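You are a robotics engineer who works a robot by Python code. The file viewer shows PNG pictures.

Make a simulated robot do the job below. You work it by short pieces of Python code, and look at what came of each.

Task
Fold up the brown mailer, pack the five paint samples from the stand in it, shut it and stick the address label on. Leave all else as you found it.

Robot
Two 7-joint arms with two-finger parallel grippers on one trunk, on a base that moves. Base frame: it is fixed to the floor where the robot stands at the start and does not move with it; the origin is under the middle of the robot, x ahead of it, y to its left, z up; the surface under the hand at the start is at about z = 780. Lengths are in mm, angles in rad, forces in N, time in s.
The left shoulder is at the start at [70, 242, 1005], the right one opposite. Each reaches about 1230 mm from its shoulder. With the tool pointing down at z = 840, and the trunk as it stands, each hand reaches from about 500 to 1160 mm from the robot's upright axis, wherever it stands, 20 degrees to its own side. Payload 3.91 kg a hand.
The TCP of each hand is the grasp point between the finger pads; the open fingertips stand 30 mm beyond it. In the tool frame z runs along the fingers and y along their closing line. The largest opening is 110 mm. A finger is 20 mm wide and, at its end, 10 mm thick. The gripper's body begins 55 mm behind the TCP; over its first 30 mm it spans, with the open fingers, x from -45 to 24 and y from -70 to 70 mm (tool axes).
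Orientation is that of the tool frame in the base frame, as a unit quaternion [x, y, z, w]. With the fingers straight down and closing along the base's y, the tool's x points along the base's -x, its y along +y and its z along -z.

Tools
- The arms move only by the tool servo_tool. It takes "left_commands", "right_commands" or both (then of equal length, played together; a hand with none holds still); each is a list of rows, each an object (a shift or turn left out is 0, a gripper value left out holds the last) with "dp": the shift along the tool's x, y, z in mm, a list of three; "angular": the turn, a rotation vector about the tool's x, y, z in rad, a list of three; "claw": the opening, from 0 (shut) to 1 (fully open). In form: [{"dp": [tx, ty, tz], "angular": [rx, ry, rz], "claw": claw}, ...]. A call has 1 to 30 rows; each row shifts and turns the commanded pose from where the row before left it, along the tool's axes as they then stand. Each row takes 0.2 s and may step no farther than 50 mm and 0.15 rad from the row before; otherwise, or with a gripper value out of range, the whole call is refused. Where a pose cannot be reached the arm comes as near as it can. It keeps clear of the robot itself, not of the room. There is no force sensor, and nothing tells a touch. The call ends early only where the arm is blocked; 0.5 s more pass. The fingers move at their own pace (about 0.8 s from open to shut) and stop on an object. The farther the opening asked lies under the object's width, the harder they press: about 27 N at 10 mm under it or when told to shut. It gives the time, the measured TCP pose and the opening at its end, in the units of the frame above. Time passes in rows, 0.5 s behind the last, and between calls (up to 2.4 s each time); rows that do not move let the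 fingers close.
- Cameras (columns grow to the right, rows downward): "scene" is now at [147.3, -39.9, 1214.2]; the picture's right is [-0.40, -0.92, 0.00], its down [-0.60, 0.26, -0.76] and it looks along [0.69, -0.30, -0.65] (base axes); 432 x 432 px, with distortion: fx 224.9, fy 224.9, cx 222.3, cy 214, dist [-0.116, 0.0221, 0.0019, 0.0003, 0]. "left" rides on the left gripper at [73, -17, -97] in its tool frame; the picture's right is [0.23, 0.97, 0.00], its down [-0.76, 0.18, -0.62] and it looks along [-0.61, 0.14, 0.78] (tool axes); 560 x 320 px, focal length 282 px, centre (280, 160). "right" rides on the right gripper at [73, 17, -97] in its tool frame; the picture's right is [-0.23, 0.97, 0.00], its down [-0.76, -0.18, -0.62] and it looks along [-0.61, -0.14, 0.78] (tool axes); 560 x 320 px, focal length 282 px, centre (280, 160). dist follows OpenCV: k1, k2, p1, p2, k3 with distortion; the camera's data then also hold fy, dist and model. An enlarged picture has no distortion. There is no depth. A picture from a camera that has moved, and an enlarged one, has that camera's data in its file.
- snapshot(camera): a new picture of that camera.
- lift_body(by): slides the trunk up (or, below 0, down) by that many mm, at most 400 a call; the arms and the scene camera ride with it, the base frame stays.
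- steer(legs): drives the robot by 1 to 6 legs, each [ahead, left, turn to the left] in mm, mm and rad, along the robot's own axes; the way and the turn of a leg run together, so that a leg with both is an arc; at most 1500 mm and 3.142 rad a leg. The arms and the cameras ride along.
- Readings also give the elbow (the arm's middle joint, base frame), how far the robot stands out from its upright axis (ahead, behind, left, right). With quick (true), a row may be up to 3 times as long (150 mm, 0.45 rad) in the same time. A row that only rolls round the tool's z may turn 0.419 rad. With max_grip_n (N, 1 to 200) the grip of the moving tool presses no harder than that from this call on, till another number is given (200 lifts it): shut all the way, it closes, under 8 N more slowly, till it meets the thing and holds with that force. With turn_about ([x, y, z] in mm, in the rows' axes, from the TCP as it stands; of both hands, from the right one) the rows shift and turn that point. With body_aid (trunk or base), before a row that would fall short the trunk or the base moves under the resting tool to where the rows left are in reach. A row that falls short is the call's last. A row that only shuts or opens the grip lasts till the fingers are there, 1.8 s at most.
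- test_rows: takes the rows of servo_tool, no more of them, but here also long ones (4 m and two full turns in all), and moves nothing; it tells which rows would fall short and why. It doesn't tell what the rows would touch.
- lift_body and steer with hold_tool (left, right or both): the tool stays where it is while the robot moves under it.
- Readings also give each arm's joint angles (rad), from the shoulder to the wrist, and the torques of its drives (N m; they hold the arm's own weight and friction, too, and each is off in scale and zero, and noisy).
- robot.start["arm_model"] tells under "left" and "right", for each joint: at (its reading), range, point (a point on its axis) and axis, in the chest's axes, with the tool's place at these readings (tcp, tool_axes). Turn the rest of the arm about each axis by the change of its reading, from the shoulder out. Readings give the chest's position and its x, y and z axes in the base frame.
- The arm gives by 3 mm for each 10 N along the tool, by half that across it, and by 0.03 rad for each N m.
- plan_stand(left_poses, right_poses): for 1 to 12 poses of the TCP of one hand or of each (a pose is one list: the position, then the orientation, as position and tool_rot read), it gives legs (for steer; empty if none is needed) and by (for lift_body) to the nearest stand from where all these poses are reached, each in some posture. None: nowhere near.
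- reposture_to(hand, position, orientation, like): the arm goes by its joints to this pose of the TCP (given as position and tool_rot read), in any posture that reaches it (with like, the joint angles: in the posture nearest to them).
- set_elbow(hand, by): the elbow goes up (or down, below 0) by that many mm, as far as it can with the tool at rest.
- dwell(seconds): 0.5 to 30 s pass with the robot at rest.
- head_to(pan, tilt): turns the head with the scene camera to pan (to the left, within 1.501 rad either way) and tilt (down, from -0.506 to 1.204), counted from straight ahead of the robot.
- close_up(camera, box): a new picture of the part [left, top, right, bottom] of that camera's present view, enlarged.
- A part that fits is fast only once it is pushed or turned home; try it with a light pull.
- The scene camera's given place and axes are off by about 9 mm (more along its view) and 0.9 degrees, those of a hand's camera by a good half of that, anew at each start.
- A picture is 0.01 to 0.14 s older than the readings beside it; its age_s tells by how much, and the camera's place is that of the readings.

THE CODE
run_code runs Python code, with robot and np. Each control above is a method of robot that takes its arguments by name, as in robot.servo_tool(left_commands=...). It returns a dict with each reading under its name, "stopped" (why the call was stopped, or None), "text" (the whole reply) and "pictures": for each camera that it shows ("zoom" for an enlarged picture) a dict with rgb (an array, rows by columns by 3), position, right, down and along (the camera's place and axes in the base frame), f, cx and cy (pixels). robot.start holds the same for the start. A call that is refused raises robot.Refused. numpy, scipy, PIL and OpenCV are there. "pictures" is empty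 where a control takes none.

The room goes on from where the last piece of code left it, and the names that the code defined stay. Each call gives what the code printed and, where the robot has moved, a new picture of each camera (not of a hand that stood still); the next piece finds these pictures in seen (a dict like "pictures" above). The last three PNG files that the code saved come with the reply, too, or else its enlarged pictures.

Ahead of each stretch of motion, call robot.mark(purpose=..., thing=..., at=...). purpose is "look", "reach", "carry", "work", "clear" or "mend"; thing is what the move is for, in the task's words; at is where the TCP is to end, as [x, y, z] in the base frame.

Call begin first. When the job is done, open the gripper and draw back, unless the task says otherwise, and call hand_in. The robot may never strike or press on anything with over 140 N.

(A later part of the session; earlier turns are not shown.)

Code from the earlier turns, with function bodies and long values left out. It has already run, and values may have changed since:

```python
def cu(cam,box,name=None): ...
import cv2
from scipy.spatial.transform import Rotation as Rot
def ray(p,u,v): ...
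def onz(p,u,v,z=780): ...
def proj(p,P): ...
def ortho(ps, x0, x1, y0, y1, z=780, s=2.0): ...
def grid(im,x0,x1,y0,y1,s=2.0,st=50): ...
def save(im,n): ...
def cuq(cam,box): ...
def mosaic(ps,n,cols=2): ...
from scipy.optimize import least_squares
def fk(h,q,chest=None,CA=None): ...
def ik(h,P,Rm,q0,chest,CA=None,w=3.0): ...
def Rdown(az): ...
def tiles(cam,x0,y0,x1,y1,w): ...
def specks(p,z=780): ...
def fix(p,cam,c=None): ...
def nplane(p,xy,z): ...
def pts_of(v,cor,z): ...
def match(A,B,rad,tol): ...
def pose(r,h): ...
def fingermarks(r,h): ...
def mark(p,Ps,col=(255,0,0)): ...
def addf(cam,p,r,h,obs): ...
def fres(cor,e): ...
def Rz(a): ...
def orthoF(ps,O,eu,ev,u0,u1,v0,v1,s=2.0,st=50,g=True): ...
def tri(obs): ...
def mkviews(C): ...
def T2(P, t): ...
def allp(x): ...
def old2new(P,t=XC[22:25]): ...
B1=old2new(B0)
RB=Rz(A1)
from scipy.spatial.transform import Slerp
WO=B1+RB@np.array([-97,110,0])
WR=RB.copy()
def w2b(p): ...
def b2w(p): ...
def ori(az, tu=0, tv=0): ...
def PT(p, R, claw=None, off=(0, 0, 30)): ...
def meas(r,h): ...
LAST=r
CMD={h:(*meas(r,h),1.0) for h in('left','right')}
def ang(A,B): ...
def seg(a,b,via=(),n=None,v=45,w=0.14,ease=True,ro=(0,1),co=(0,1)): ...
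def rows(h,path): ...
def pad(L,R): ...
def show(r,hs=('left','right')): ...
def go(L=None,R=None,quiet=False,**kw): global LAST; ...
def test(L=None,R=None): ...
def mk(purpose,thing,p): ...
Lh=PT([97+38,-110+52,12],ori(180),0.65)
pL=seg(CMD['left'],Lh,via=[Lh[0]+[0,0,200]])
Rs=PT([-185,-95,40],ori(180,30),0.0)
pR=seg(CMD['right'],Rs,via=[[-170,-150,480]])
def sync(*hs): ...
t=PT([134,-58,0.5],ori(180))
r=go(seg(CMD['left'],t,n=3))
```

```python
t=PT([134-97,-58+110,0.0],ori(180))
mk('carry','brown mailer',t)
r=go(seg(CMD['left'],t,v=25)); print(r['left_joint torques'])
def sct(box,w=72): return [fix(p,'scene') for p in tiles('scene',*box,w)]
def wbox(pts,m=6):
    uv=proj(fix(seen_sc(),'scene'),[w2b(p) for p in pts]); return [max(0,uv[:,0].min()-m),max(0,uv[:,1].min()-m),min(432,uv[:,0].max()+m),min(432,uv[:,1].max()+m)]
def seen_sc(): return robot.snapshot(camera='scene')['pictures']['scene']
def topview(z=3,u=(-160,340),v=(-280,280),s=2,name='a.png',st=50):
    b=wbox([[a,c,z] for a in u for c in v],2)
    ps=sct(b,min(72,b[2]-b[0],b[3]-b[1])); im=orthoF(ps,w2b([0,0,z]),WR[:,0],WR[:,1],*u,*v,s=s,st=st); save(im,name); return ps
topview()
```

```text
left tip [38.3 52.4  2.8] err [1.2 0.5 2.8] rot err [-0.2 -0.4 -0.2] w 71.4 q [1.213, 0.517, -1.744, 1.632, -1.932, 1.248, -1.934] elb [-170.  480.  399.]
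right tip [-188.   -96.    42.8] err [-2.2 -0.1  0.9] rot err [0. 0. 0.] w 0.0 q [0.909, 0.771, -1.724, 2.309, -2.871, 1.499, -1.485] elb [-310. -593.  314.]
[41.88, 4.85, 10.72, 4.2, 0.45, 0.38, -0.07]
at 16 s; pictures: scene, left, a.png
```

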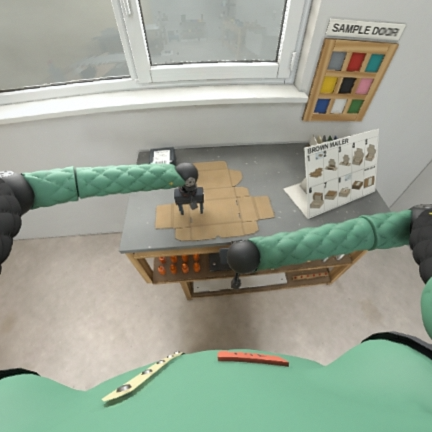

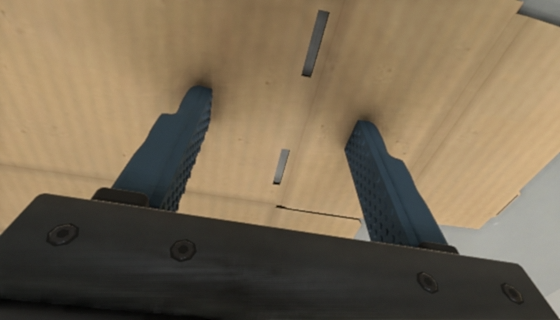

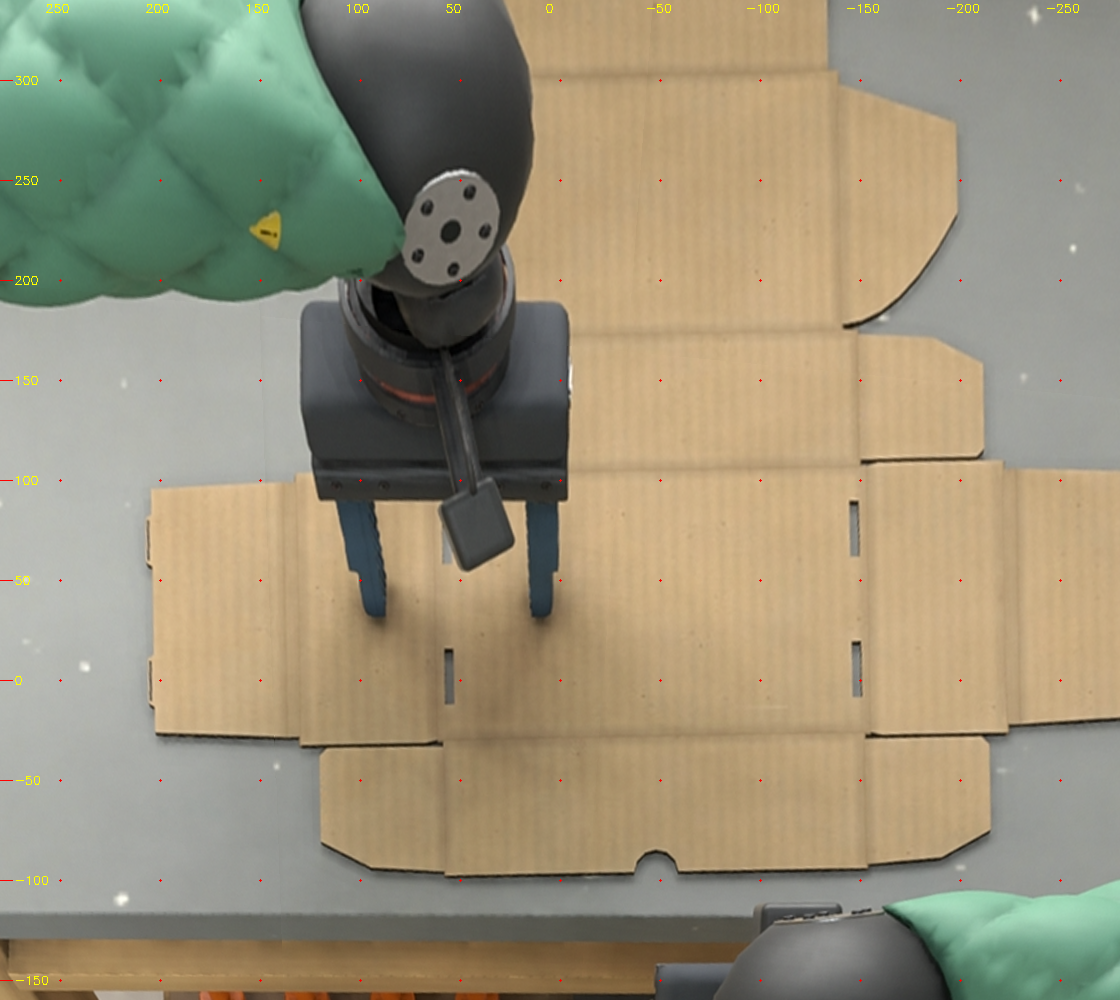

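```python
p0=CMD['left']
t1=(p0[0]+[0,0,-3],p0[1],None); t2=(t1[0]+[-40,46,0],p0[1],None)
mk('carry','brown mailer',t2)
r=go(seg(p0,t1,n=1)+seg((t1[0],t1[1],p0[2]),t2,v=14)); print(r['left_joint torques'])
topview()
```

```text
left tip [-1.4 98.4  2.1] err [1.3 0.5 5.1] rot err [-0.2 -0.6 -0.1] w 71.4 q [1.204, 0.621, -1.759, 1.756, -1.974, 1.236, -1.904] elb [-200.  531.  403.]
right tip [-186.7  -96.2   42.1] err [-1.  -0.3  0.2] rot err [0. 0. 0.] w 0.0 q [0.909, 0.771, -1.724, 2.309, -2.869, 1.497, -1.485] elb [-310. -593.  314.]
[34.92, 6.78, 7.07, 3.59, 0.56, 0.79, 0.03]
at 18 s; pictures: scene, left, a.png
```

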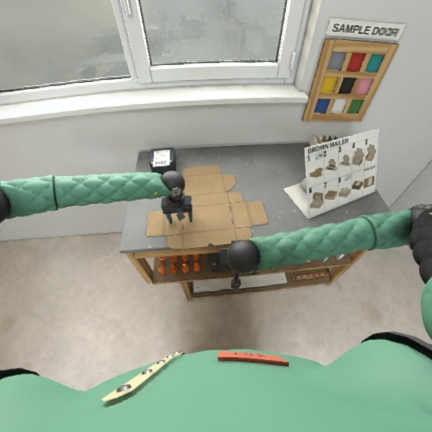

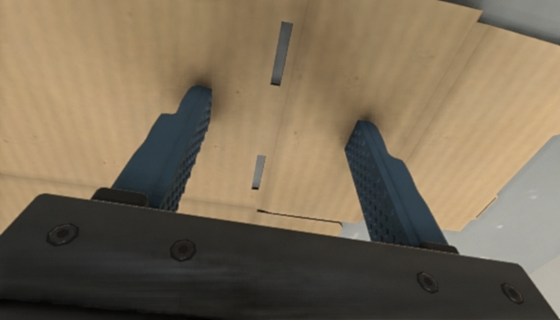

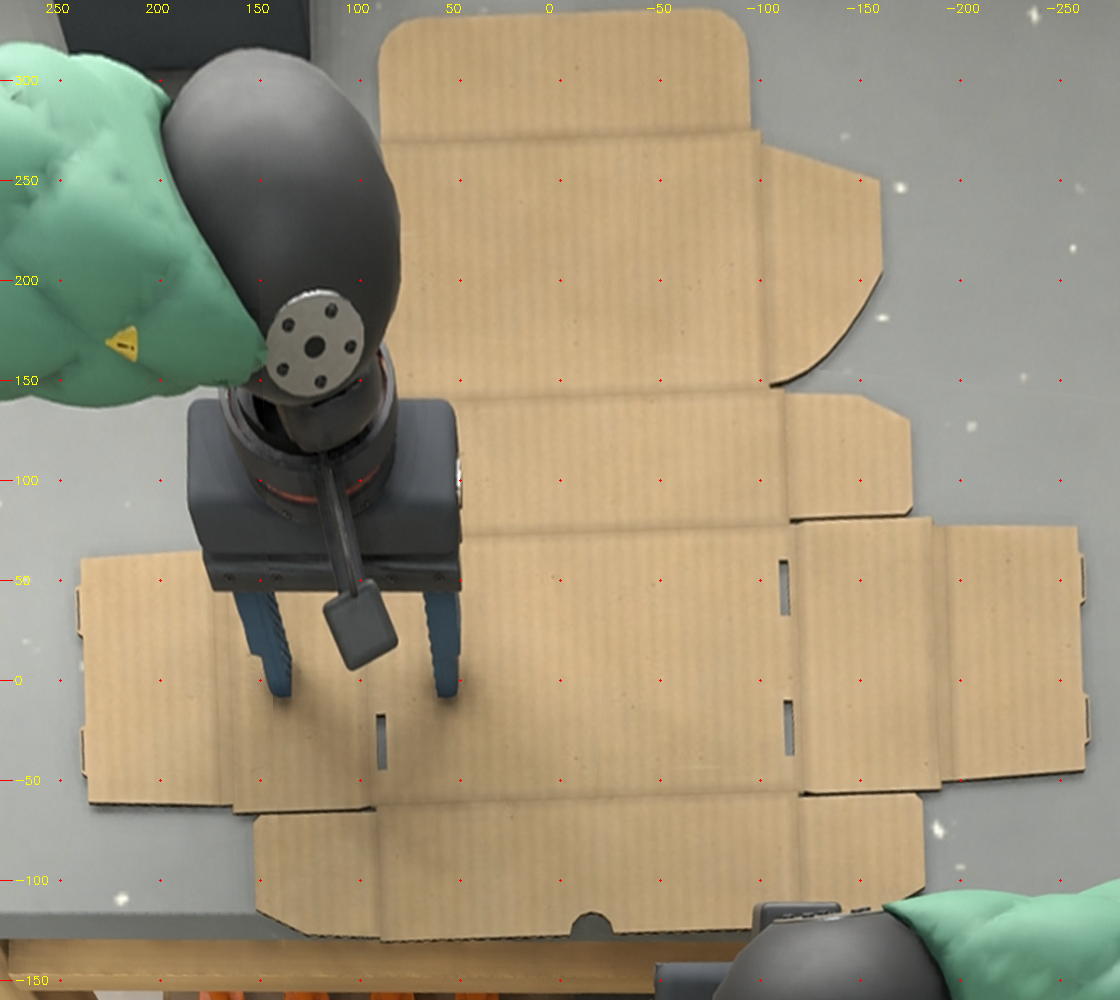

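```python
TH=2.8
def mir(P): return [(u,-v) for u,v in P]
PAN={'base':(None,None,[(-66.5,-108),(66,-108),(66,108),(-66.5,108)]),
 'F':('base',((-66.5,0),(0,1)),[(-66.5,105),(-134,105),(-134,10),(-125,0),(-134,-10),(-134,-105),(-66.5,-105)]),
 'B':('base',((66,0),(0,-1)),[(66,105),(133,105),(133,-105),(66,-105)]),
 'L':('B',((133,0),(0,-1)),[(133,97),(262,97),(262,-97),(133,-97)]),
 'T':('L',((262,0),(0,-1)),[(262,92),(308,92),(320,86),(325,73),(325,-73),(320,-86),(308,-92),(262,-92)])}
for sname,sg in(('l',1),('r',-1)):
    m=(lambda P:P) if sg>0 else mir
    PAN['Fe'+sname]=('F',((0,105*sg),(sg,0)),m([(-70,105),(-70,163),(-73,166.5),(-117,166.5),(-130,141),(-132.5,105)]))
    PAN['Be'+sname]=('B',((0,105*sg),(sg,0)),m([(69.5,105),(69.5,163),(73,166.5),(116,166.5),(129,141),(131.5,105)]))
    PAN['D'+sname]=('L',((0,97*sg),(sg,0)),m([(136,97),(139,111),(150,127),(170,143),(191,155.5),(236,155.5),(256,97)]))
    PAN['O'+sname]=('base',((0,108*sg),(sg,0)),m([(-67.5,108),(-67.5,176),(67.5,176),(67.5,108)]))
    PAN['S'+sname]=('O'+sname,((0,176*sg),(sg,0)),m([(-63.5,176),(-63.5,182.5),(63,182.5),(63,176)]))
    PAN['I'+sname]=('S'+sname,((0,182.5*sg),(sg,0)),m([(-63.5,182.5),(-61,248.5),(-48,248.5),(-46,251.5),(-24,251.5),(-22,248.5),(22,248.5),(24,251.5),(46,251.5),(48,248.5),(60.5,248.5),(63,182.5)]))
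BOX=dict(u=8.1,v=-11.6,a=1.9); ANG={k:0. for k in PAN}
def ptf(k,A=None,Bx=None):
    A=ANG if A is None else A; Bx=BOX if Bx is None else Bx
    par,h,_=PAN[k]
    if par is None: return Rz(np.radians(Bx['a'])),np.array([Bx['u'],Bx['v'],Bx.get('z',0.)])
    R,t=ptf(par,A,Bx); p=np.array([*h[0],TH/2]); Ri=Rot.from_rotvec(np.radians(A.get(k,0))*np.array([*h[1],0])).as_matrix()
    return R@Ri,R@(p-Ri@p)+t
def pp(k,u,v,z=TH,A=None,Bx=None):
    R,t=ptf(k,A,Bx); return R@np.array([u,v,z])+t
def bx(p): return Rz(np.radians(BOX['a']))@np.array(p,float)+[BOX['u'],BOX['v'],0]
def xb(p): return Rz(np.radians(BOX['a'])).T@(np.array(p,float)-[BOX['u'],BOX['v'],0])
def overlay(p,A=None,sc=1,z=TH,only=None):
    im=cv2.resize(p['rgb'],None,fx=sc,fy=sc,interpolation=cv2.INTER_CUBIC) if sc!=1 else p['rgb'].copy()
    polys=[(k,PAN[k][2]) for k in PAN if only is None or k in only]+[('base',[(a*21.5,b*99.3),(a*48.5,b*99.3),(a*48.5,b*103.7),(a*21.5,b*103.7)]) for a in(1,-1) for b in(1,-1)]
    for k,poly in polys:
        P=np.array([w2b(pp(k,u,v,z,A)) for u,v in poly]); 
        for i in range(len(P)):
            Q=np.linspace(P[i],P[(i+1)%len(P)],12); Q=Q[(Q-p['position'])@p['along']>15]
            if len(Q)>1:
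                uv=np.clip(proj(p,Q)*sc-.5,-2e4,2e4); cv2.polylines(im,[(uv*16).astype(np.int32)],False,(255,0,0),1,cv2.LINE_AA,4)
    return im
def snap(cam): return fix(robot.snapshot(camera=cam)['pictures'][cam],cam)
def zoom(cam,box): return fix(cuq(cam,[float(x) for x in box]),cam)
def zat(cam,p,w):
    s=snap(cam); u,v=proj(s,w2b(p))[0]; H,W=s['rgb'].shape[:2]; h=w*H/W
    u=np.clip(u,w/2,W-w/2); v=np.clip(v,h/2,H-h/2); return zoom(cam,[u-w/2,v-h/2,u+w/2,v+h/2])
def big(p,sc=2): return cv2.resize(p['rgb'],None,fx=sc,fy=sc,interpolation=cv2.INTER_CUBIC)
def triw(*obs):
    X,e=tri(obs); return b2w(X),e
save(overlay(zat('scene',bx([20,0,0]),130),sc=2),'a.png')
mosaic([overlay(snap('right'),sc=2),overlay(snap('left'),sc=2)],'b.png',1)
```

```text
at 18 s; pictures: a.png, b.png
```

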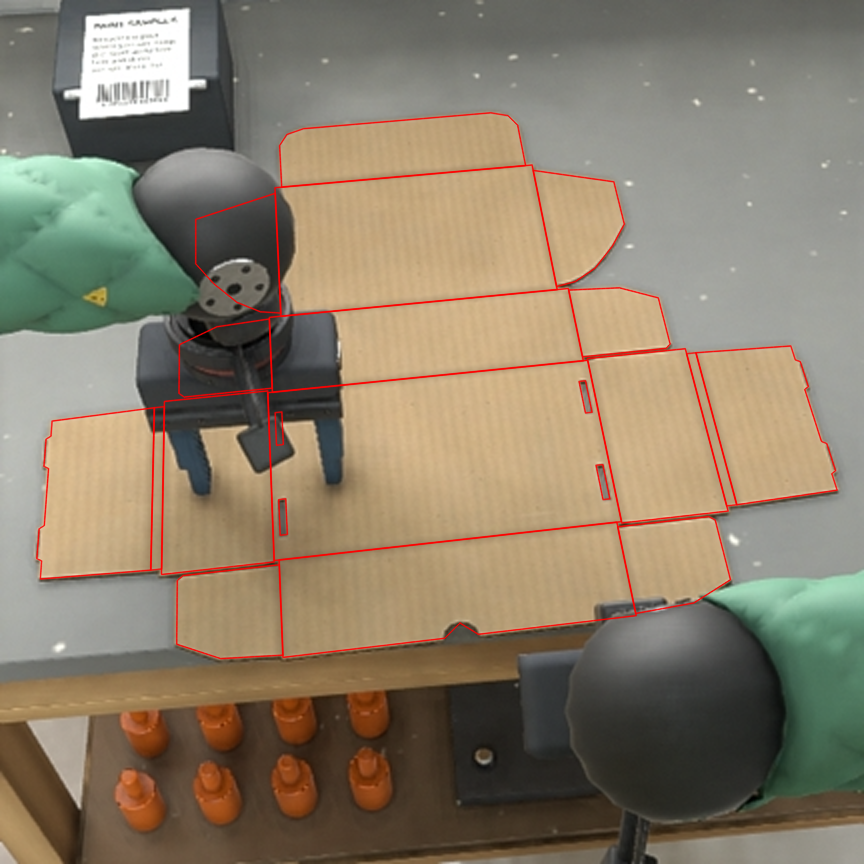

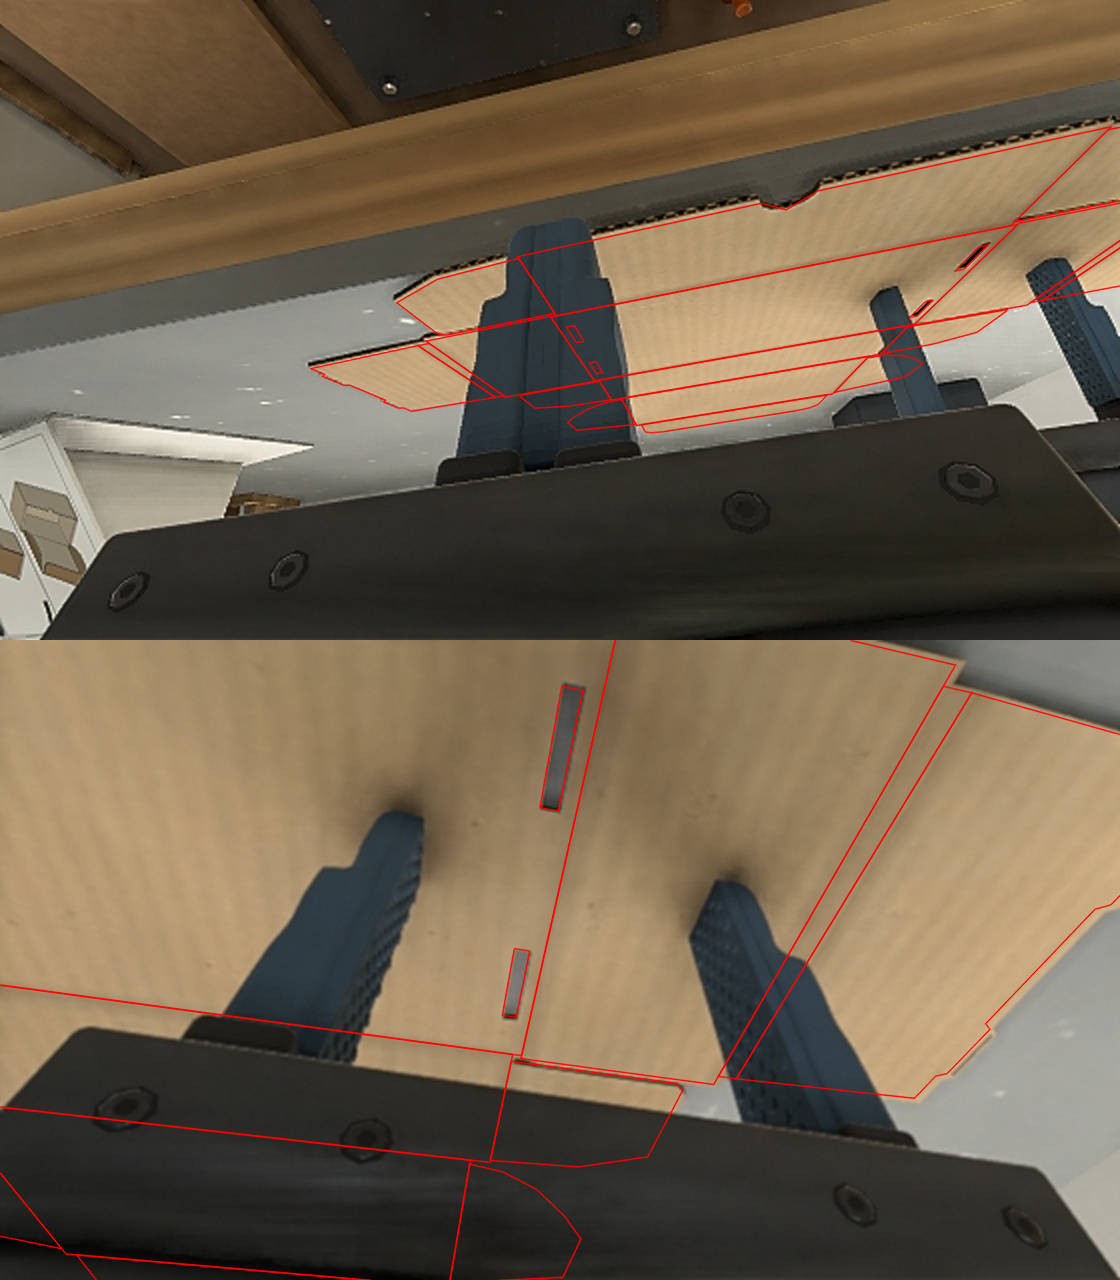

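```python
sync('right')
Rr=ori(180+BOX['a'],30)
def fw(al):
    if al<=60: return PT(pp('F',-132.5,-40,0,{'F':al}),Rr,0.,off=(-10,0,22))
    return PT(pp('F',-124.5+min(3,(al-60)/10),-40,0,{'F':al}),Rr,0.,off=(-10,0,30))
s0=PT(pp('F',-141,-40,-1),Rr,0.,off=(-10,0,22))
print((s0[0]+Rr@[-10,0,30]),(fw(0)[0]+Rr@[-10,0,30]))
mk('reach','front wall of the mailer',s0)
go(R=seg(CMD['right'],s0,via=[s0[0]+[-25,0,5]],v=30))
mk('work','front wall of the mailer',fw(100))
r=go(R=[fw(a) for a in (0,5,12,20,30,40,50,60,70,80,90,100)])
ANG['F']=100
save(overlay(zat('scene',bx([20,0,0]),130),sc=2),'a.png')
mosaic([overlay(snap('right'),sc=2),overlay(snap('left'),sc=2)],'b.png',1)
```

```text
[-127.5   -56.25   -7.93] [-119.    -55.97   -6.93]
left tip [-1.7 98.6  2. ] err [1.1 0.6 5. ] rot err [-0.1 -0.5 -0.1] w 71.4 q [1.203, 0.621, -1.761, 1.754, -1.974, 1.234, -1.904] elb [-201.  529.  401.]
right tip [-138.6  -57.6  -14.6] err [-2.6 -0.9 -1.8] rot err [ 0.  -0.2 -0.3] w 0.0 q [0.942, 0.656, -1.782, 2.121, -2.864, 1.414, -1.475] elb [-273. -540.  302.]
left tip [-1.6 99.   2.1] err [1.1 1.  5.1] rot err [-0.1 -0.6  0.4] w 71.4 q [1.201, 0.621, -1.759, 1.754, -1.974, 1.236, -1.899] elb [-201.  529.  401.]
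right tip [-58.9 -52.7  50.3] err [-1.3  1.3 -0.5] rot err [-0.1  0.1 -0.3] w 0.0 q [1.056, 0.649, -1.703, 2.084, -2.691, 1.401, -1.569] elb [-243. -535.  348.]
at 23 s; pictures: scene, right, a.png, b.png
```

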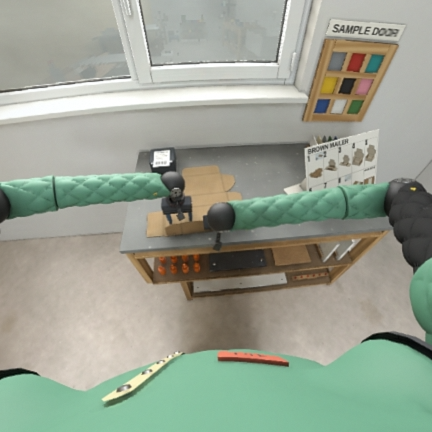

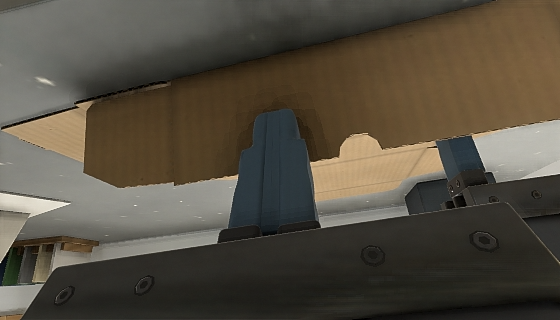

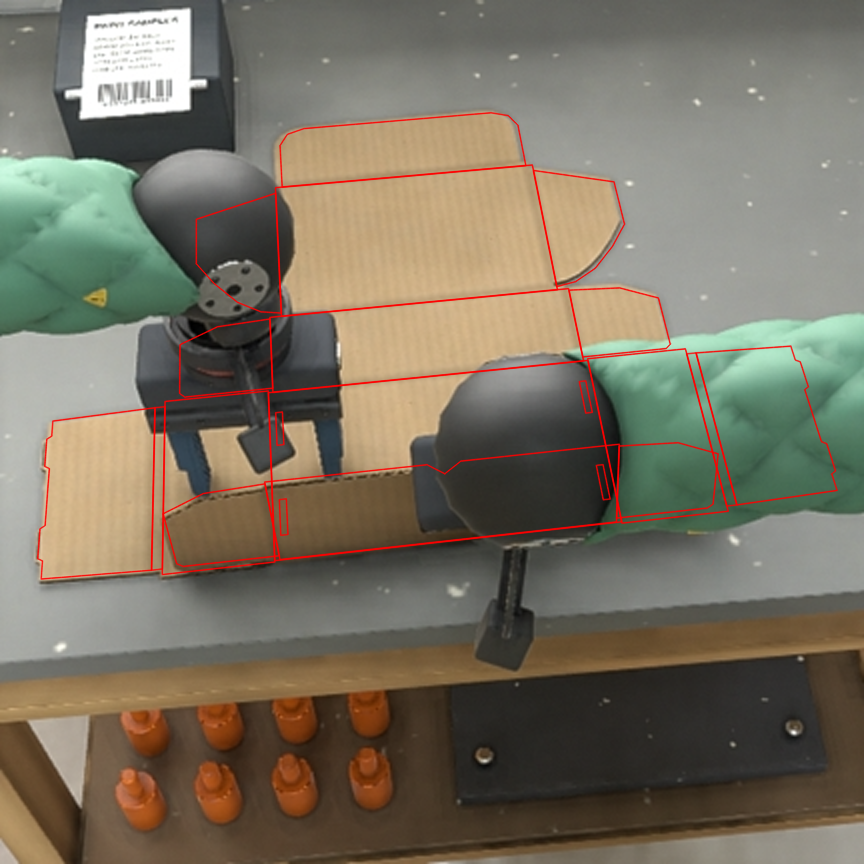

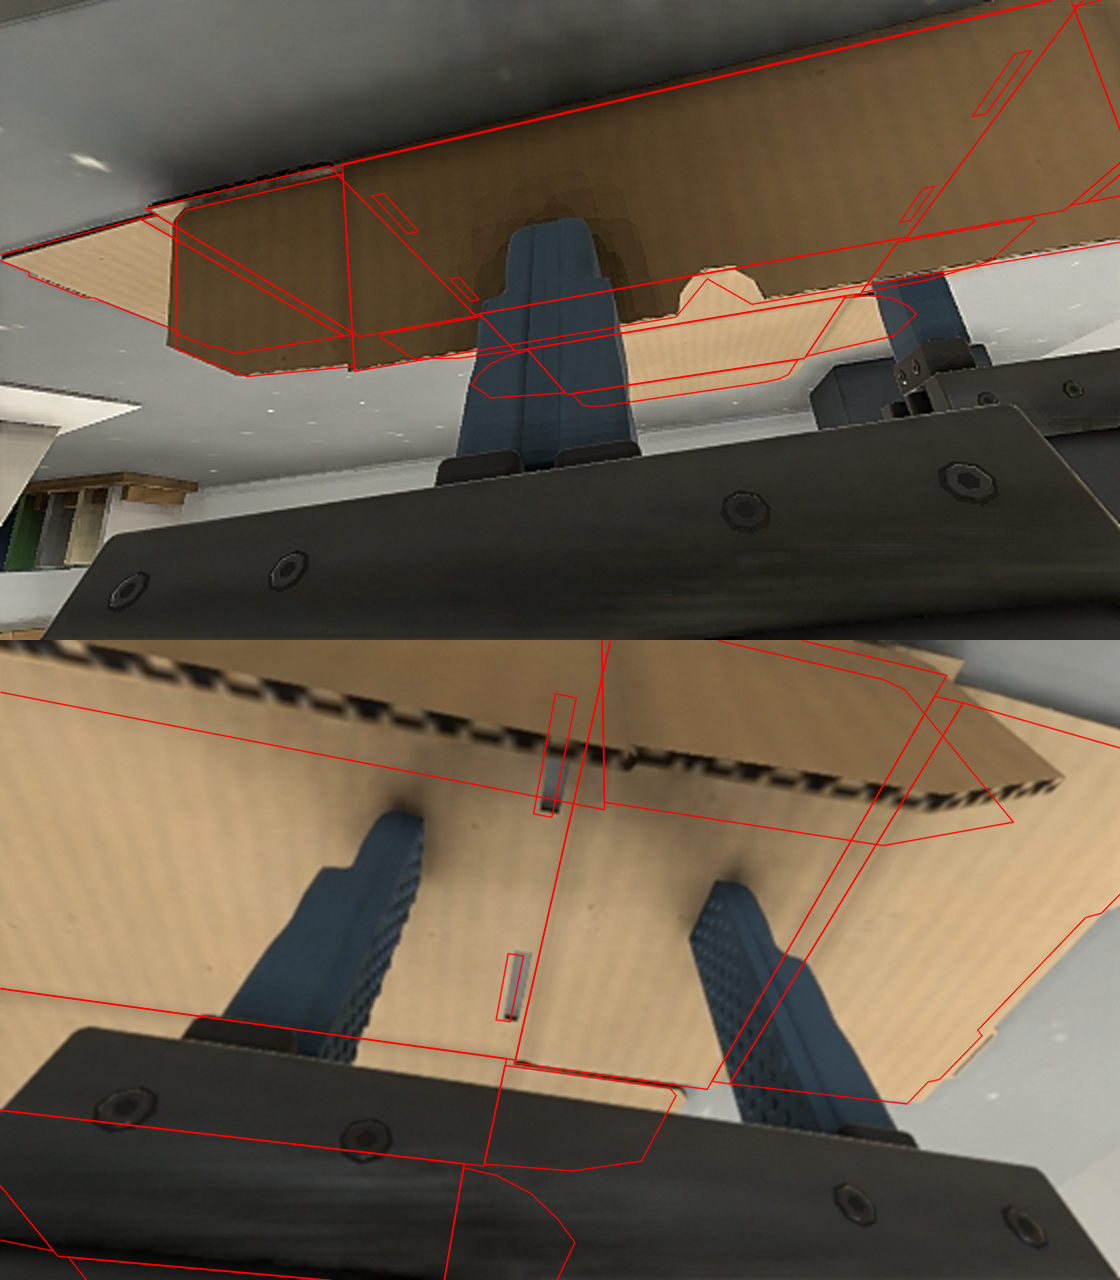

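```python
def fit(obs,free,pri=None):
    # obs: (pic,panel,(u,v,z),(px,py))
    def unpack(x):
        A=dict(ANG);Bx=dict(BOX)
        for k,val in zip(free,x):
            if k in('u','v','a','z'): Bx[k]=val
            else: A[k]=val
        return A,Bx
    x0=np.array([BOX.get(k,0) if k in('u','v','a','z') else ANG[k] for k in free],float)
    def f(x):
        A,Bx=unpack(x); o=[]
        for p,k,c,px in obs:
            X=w2b(pp(k,*c,A=A,Bx=Bx)); o.append((proj(p,X)[0]-px)*((X-p['position'])@p['along'])/p['f'])
        return np.r_[np.concatenate(o),(x-x0)*0.003]
    s=least_squares(f,x0); A,Bx=unpack(s.x); ANG.update(A); BOX.update(Bx)
    print(dict(zip(free,s.x.round(1))),'res',s.fun[:-len(free)].round(1))
pl=snap('left')
fit([(pl,'F',(-134,105,TH),(631/2,(770-640)/2)),(pl,'Fel',(-117,166.5,TH),(1064/2,(776-640)/2))],['F','Fel'])
mk('work','front wall of the mailer',fw(70))
r=go(R=[fw(a) for a in (90,80,70)])
ANG['F']=75
mosaic([overlay(snap('right'),sc=2),overlay(snap('left'),sc=2)],'b.png',1)
```

```text
{'F': np.float64(95.3), 'Fel': np.float64(-3.7)} res [-1.4 -0.4 -0.7 -0.6]
left tip [-1.6 99.   2.1] err [1.1 1.  5.1] rot err [-0.1 -0.6  0.4] w 71.4 q [1.201, 0.621, -1.759, 1.754, -1.976, 1.236, -1.899] elb [-201.  529.  401.]
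right tip [-87.9 -54.8  49.1] err [-1.5  0.1 -0.5] rot err [-0.1 -0.2 -0.3] w 0.0 q [1.037, 0.661, -1.719, 2.135, -2.73, 1.431, -1.538] elb [-249. -544.  342.]
at 24 s; pictures: scene, right, b.png
```

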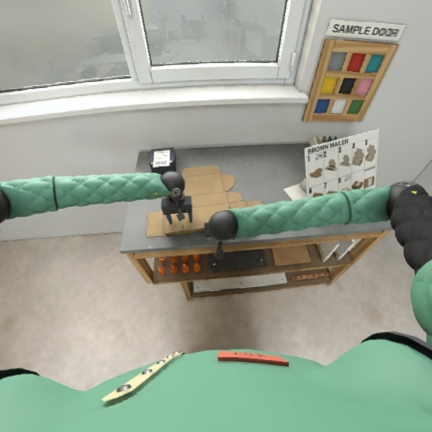

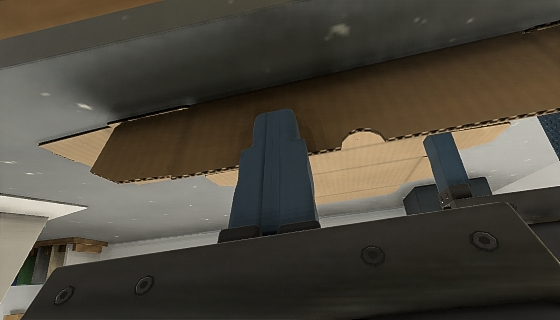

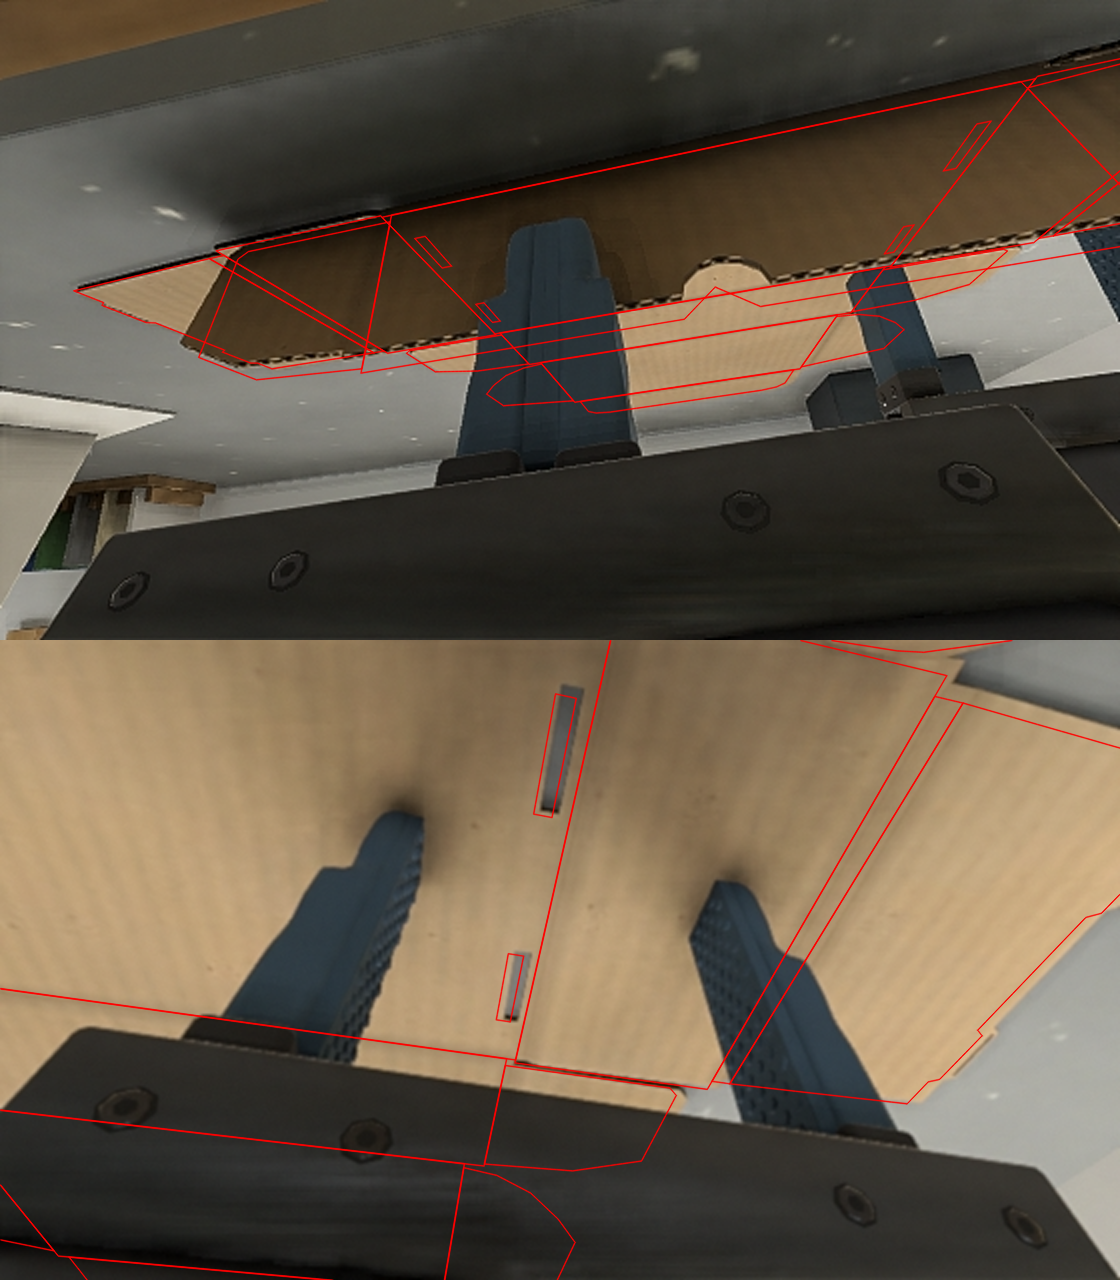

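```python
pr=snap('right')
fit([(pr,'F',(-134,-105,0),(343/2,352/2)),(pr,'F',(-134,10,0),(776/2,276/2))],['F'])
mk('work','front wall of the mailer',fw(40))
r=go(R=[fw(a) for a in (60,50,40)])
ANG['F']=50
mosaic([overlay(snap('right'),sc=2)],'b.png',1)
```

```text
{'F': np.float64(67.8)} res [-0.5 -0.3 -3.4  0.4]
left tip [-1.7 99.   2.1] err [1.  1.  5.1] rot err [-0.1 -0.6  0.2] w 71.4 q [1.201, 0.621, -1.759, 1.754, -1.976, 1.236, -1.899] elb [-201.  529.  401.]
right tip [-114.9  -53.    31. ] err [-1.8  2.9  0.1] rot err [-0.1 -0.2 -0.3] w 0.0 q [1.002, 0.66, -1.744, 2.15, -2.782, 1.442, -1.506] elb [-257. -539.  326.]
at 25 s; pictures: scene, right, b.png
```

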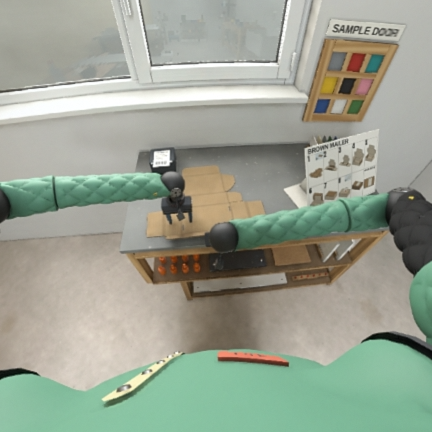

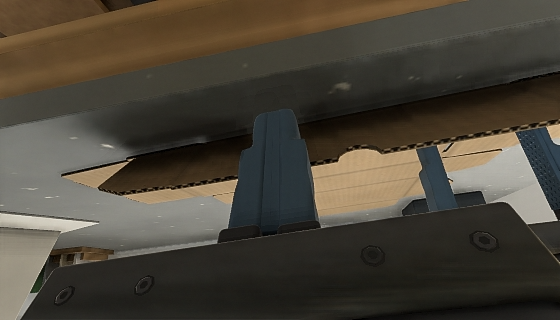

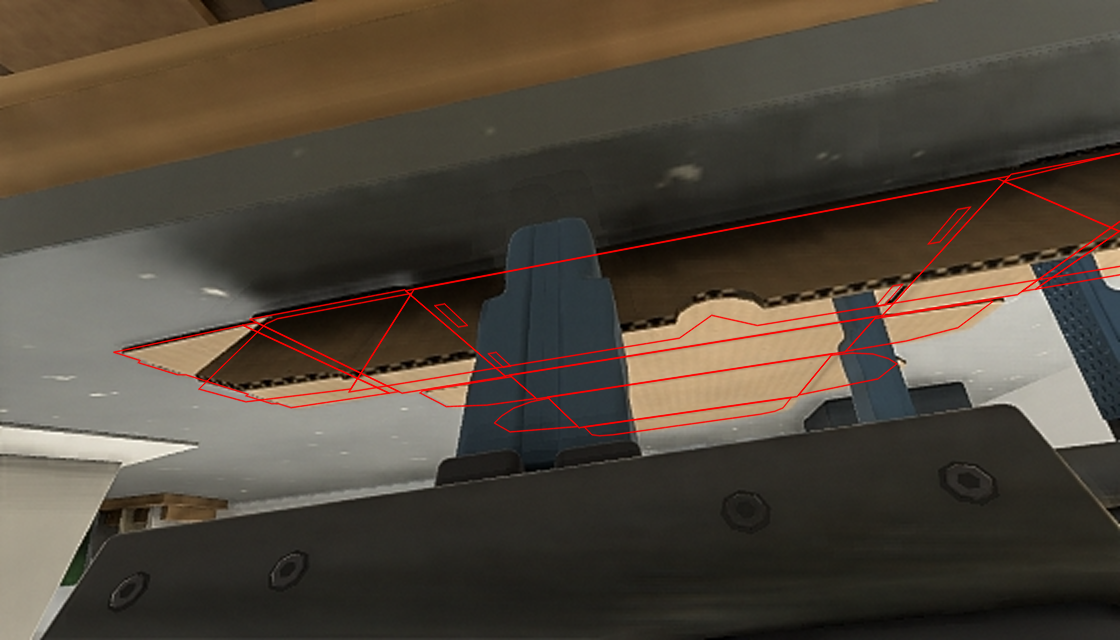

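```python
pr=snap('right')
fit([(pr,'F',(-134,-105,0),(344/2,372/2)),(pr,'F',(-134,10,0),(765/2,297/2))],['F'])
zs=zat('scene',bx([-90,100,20]),50); zr=zoom('right',[150,110,410,258])
save(overlay(zs,sc=2),'a.png'); save(overlay(zr,sc=2,z=0,only=['F','Fer']),'b.png')
```

```text
{'F': np.float64(46.2)} res [-1.4 -0.2 -2.4  0.9]
at 25 s; pictures: a.png, b.png
```

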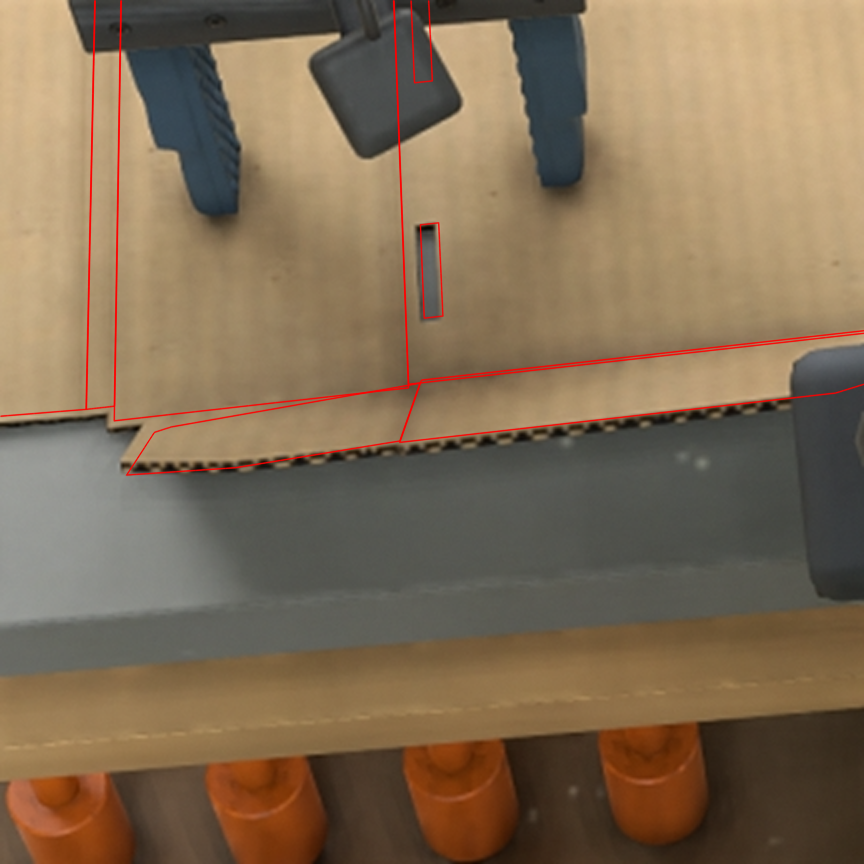

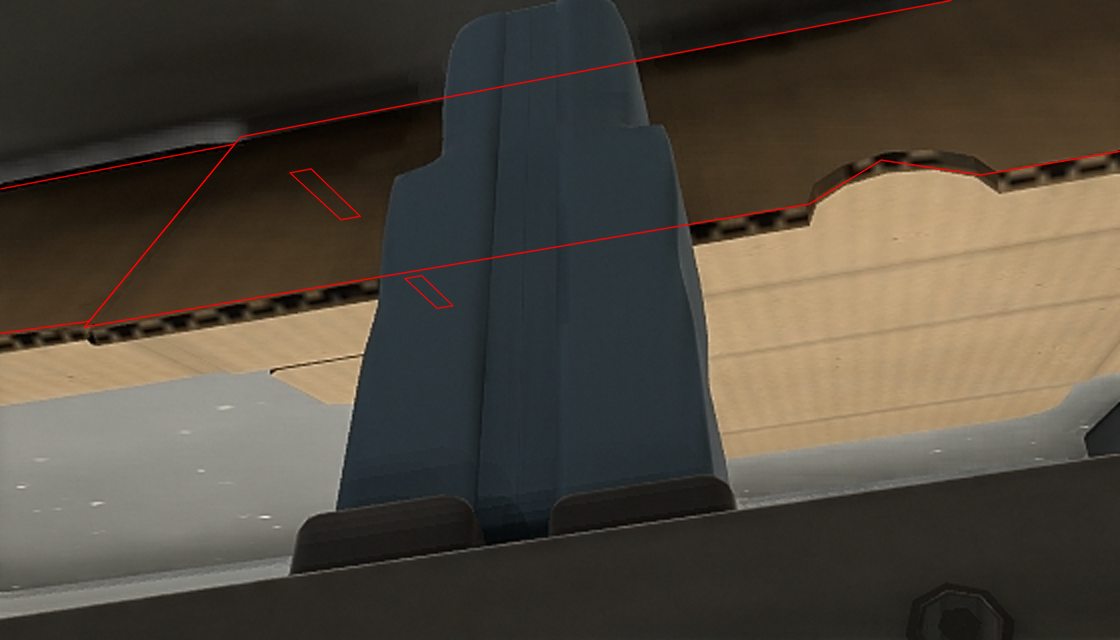

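```python
BOX['v']+=0.8
p0=CMD['left']; RL=ori(180+BOX['a'])
t1=PT(bx([42,78,9]),RL,0.27); t2=PT(bx([42,78,-2]),RL,0.27)
up=(p0[0]+[0,0,12],p0[1],p0[2])
mk('reach','floor of the mailer',t2)
r=go(L=[up]+seg(up,t1,n=3)+seg(t1,t2,n=2))
def fw(al):
    if al<=60: return PT(pp('F',-132.5,-40,0,{'F':al}),Rr,0.,off=(-10,0,22))
    return PT(pp('F',-124.5+min(3,(al-60)/10),-40,0,{'F':al}),Rr,0.,off=(-10,0,30))
mk('work','front wall of the mailer',fw(150))
r=go(R=[fw(a) for a in (50,62,75,90,105,120,132,143,150)])
ANG['F']=146
save(overlay(zat('scene',bx([0,40,0]),100),sc=2),'a.png')
mosaic([overlay(snap('right'),sc=2),overlay(snap('left'),sc=2)],'b.png',1)
```

```text
left tip [49.  70.7  3.8] err [1.5 2.2 5.8] rot err [-0.1 -0.  -0.2] w 29.6 q [1.21, 0.536, -1.733, 1.616, -1.922, 1.244, -1.943] elb [-175.  489.  398.]
right tip [-115.   -54.1   32.4] err [-2.   1.8  1.5] rot err [-0.1 -0.2 -0.3] w 0.0 q [1.002, 0.66, -1.744, 2.152, -2.782, 1.443, -1.504] elb [-258. -543.  328.]
left tip [50.2 70.8  2.2] err [2.6 2.3 4.2] rot err [-0.2 -0.3 -0.3] w 29.2 q [1.21, 0.536, -1.733, 1.614, -1.923, 1.243, -1.943] elb [-176.  486.  399.]
right tip [-17.9 -49.4  29. ] err [0.7 2.4 3.8] rot err [ 0.2 -0.4 -0.4] w 0.0 q [1.058, 0.623, -1.7, 1.981, -2.686, 1.328, -1.602] elb [-231. -524.  347.]
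at 29 s; pictures: scene, right, left, a.png, b.png
```

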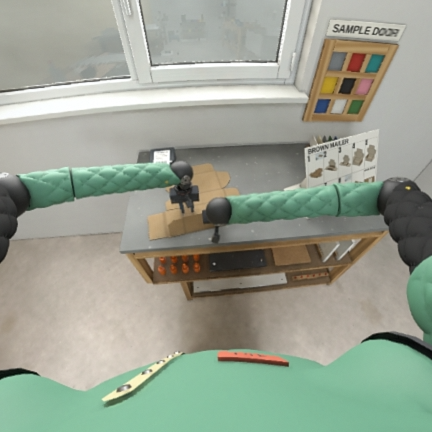

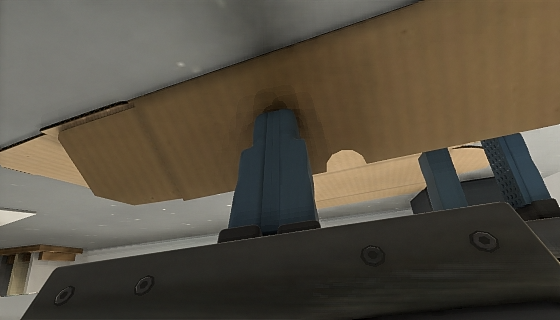

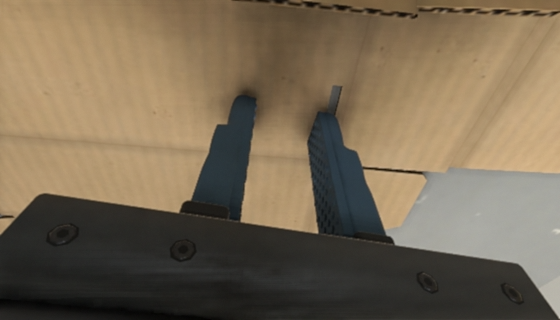

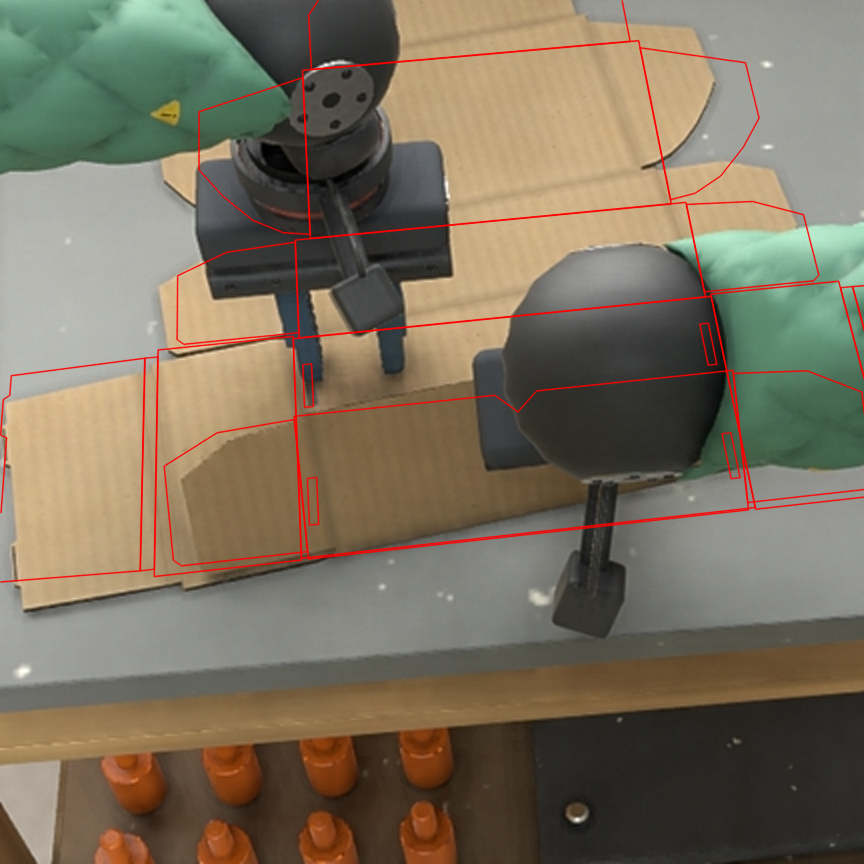

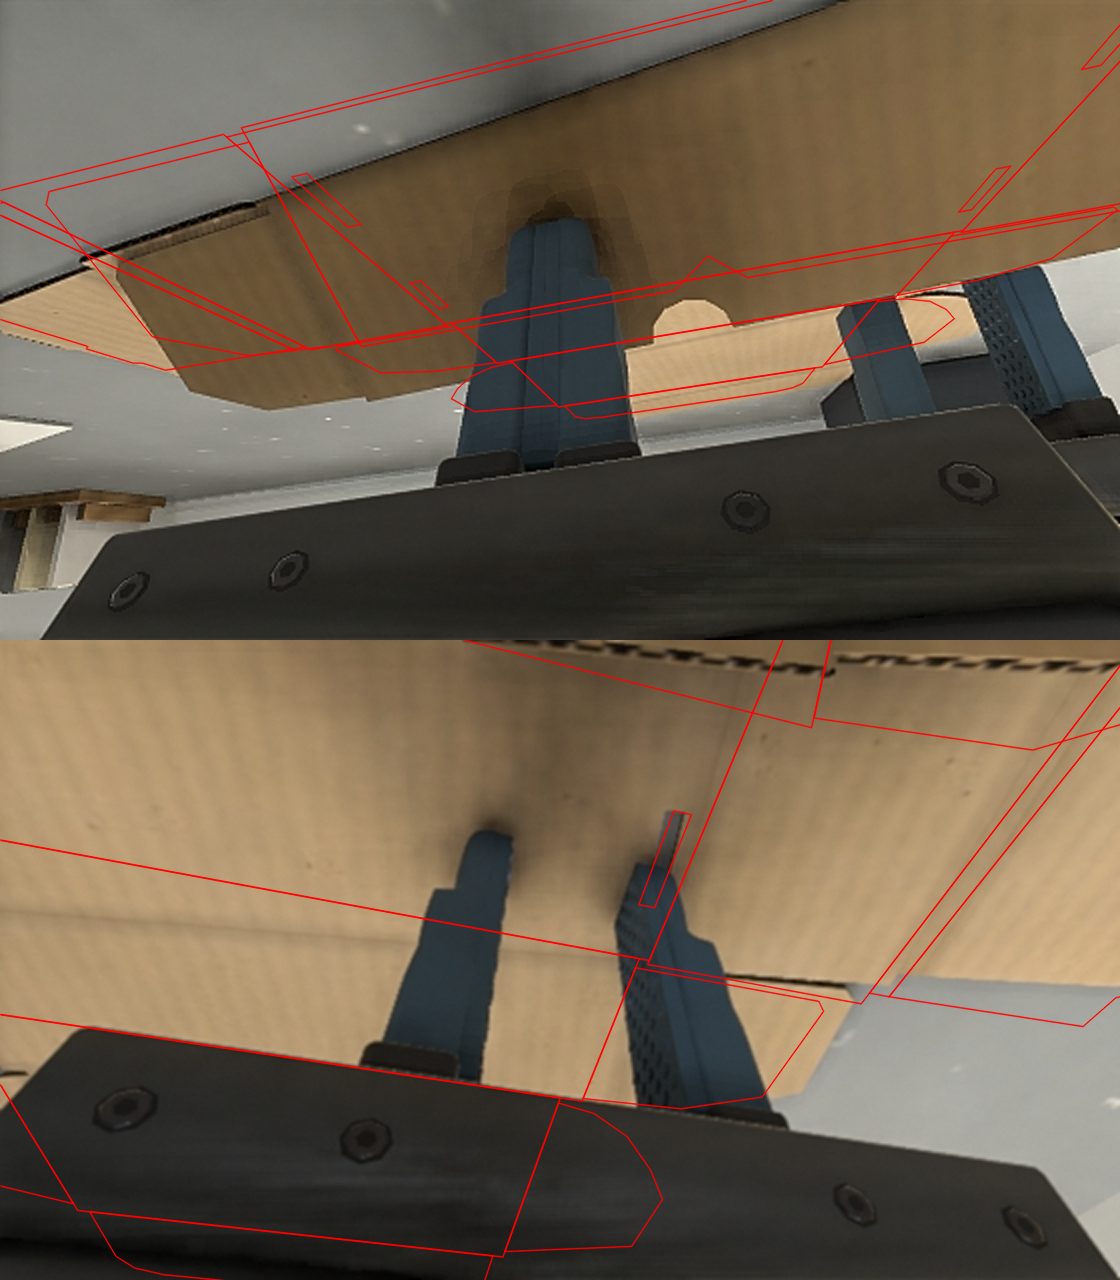

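```python
pr=snap('right'); pl=snap('left'); zs=zat('scene',bx([0,40,0]),100)
h2=lambda *a:(a[0]/2,a[1]/2)
fit([(zs,'Il',(-61,248.5,TH),h2(23,608)),(zs,'Dr',(236,-155.5,TH),h2(696,29)),(zs,'Dr',(191,-155.5,TH),h2(715,81)),(zs,'Bel',(116,166.5,TH),h2(160,290)),(zs,'Ber',(116,-166.5,TH),h2(774,170)),(pl,'base',(21.5,103.7,TH),h2(684,811-640)),
 (pr,'F',(-134,-105,0),h2(367,402)),(pr,'F',(-134,10,0),h2(735,327)),(pl,'F',(-134,105,0),h2(836,668-640))],['u','v','a','F'])
save(overlay(zat('scene',bx([60,40,0]),130),sc=2),'a.png')
print(LAST['right_joint torques'])
```

```text
{'u': np.float64(21.8), 'v': np.float64(-14.6), 'a': np.float64(8.8), 'F': np.float64(133.7)} res [ 0.2  0.3 -1.3  0.8  0.1  1.1  0.5 -1.  -0.8  1.4 -0.8  1.2  0.4  0.1 -0.7  0.4 -0.5 -0.5]
[32.24, 6.43, 13.44, 4.52, -0.42, 0.0, 0.05]
at 29 s; pictures: a.png
```

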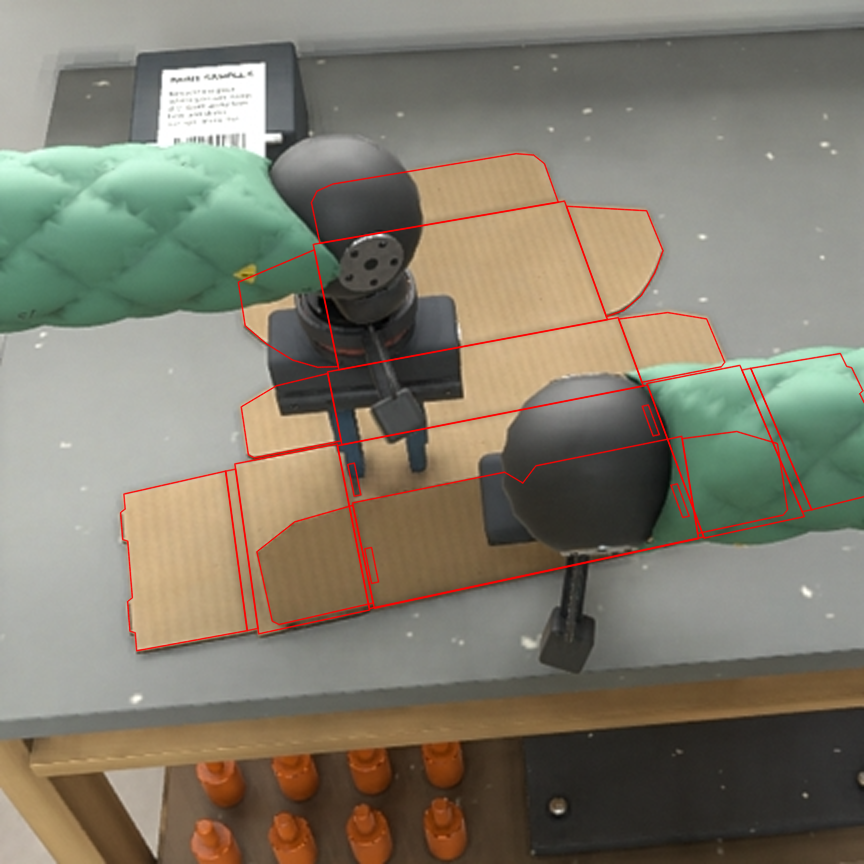

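```python
def fw(al,v=-34,rr=52): return PT(pp('F',-66.5-rr,v,0,{'F':al}),Rr,0.,off=(-10,0,30))
print(xb(CMD['right'][0]+Rr@[-10,0,30]),xb(fw(134)[0]+Rr@[-10,0,30]))
mk('work','front wall of the mailer',fw(62))
r=go(R=[fw(130,rr=47),fw(115,rr=50),fw(98),fw(80),fw(68),fw(62)])
ANG['F']=80
save(overlay(zat('scene',bx([0,40,0]),100),sc=2),'a.png')
mosaic([overlay(snap('right'),sc=2,z=0)],'b.png',1)
```

```text
[-37.2  -31.54  30.11] [-31.38 -34.    39.78]
left tip [50.1 70.8  2.2] err [2.5 2.3 4.2] rot err [-0.1 -0.2 -0.3] w 29.2 q [1.21, 0.536, -1.733, 1.616, -1.923, 1.243, -1.943] elb [-176.  486.  399.]
right tip [-74.2 -62.2  42.2] err [-1.6  0.6  0.5] rot err [-0.1 -0.2 -0.3] w 0.0 q [1.042, 0.667, -1.719, 2.107, -2.724, 1.4, -1.553] elb [-249. -545.  347.]
at 30 s; pictures: scene, right, a.png, b.png
```

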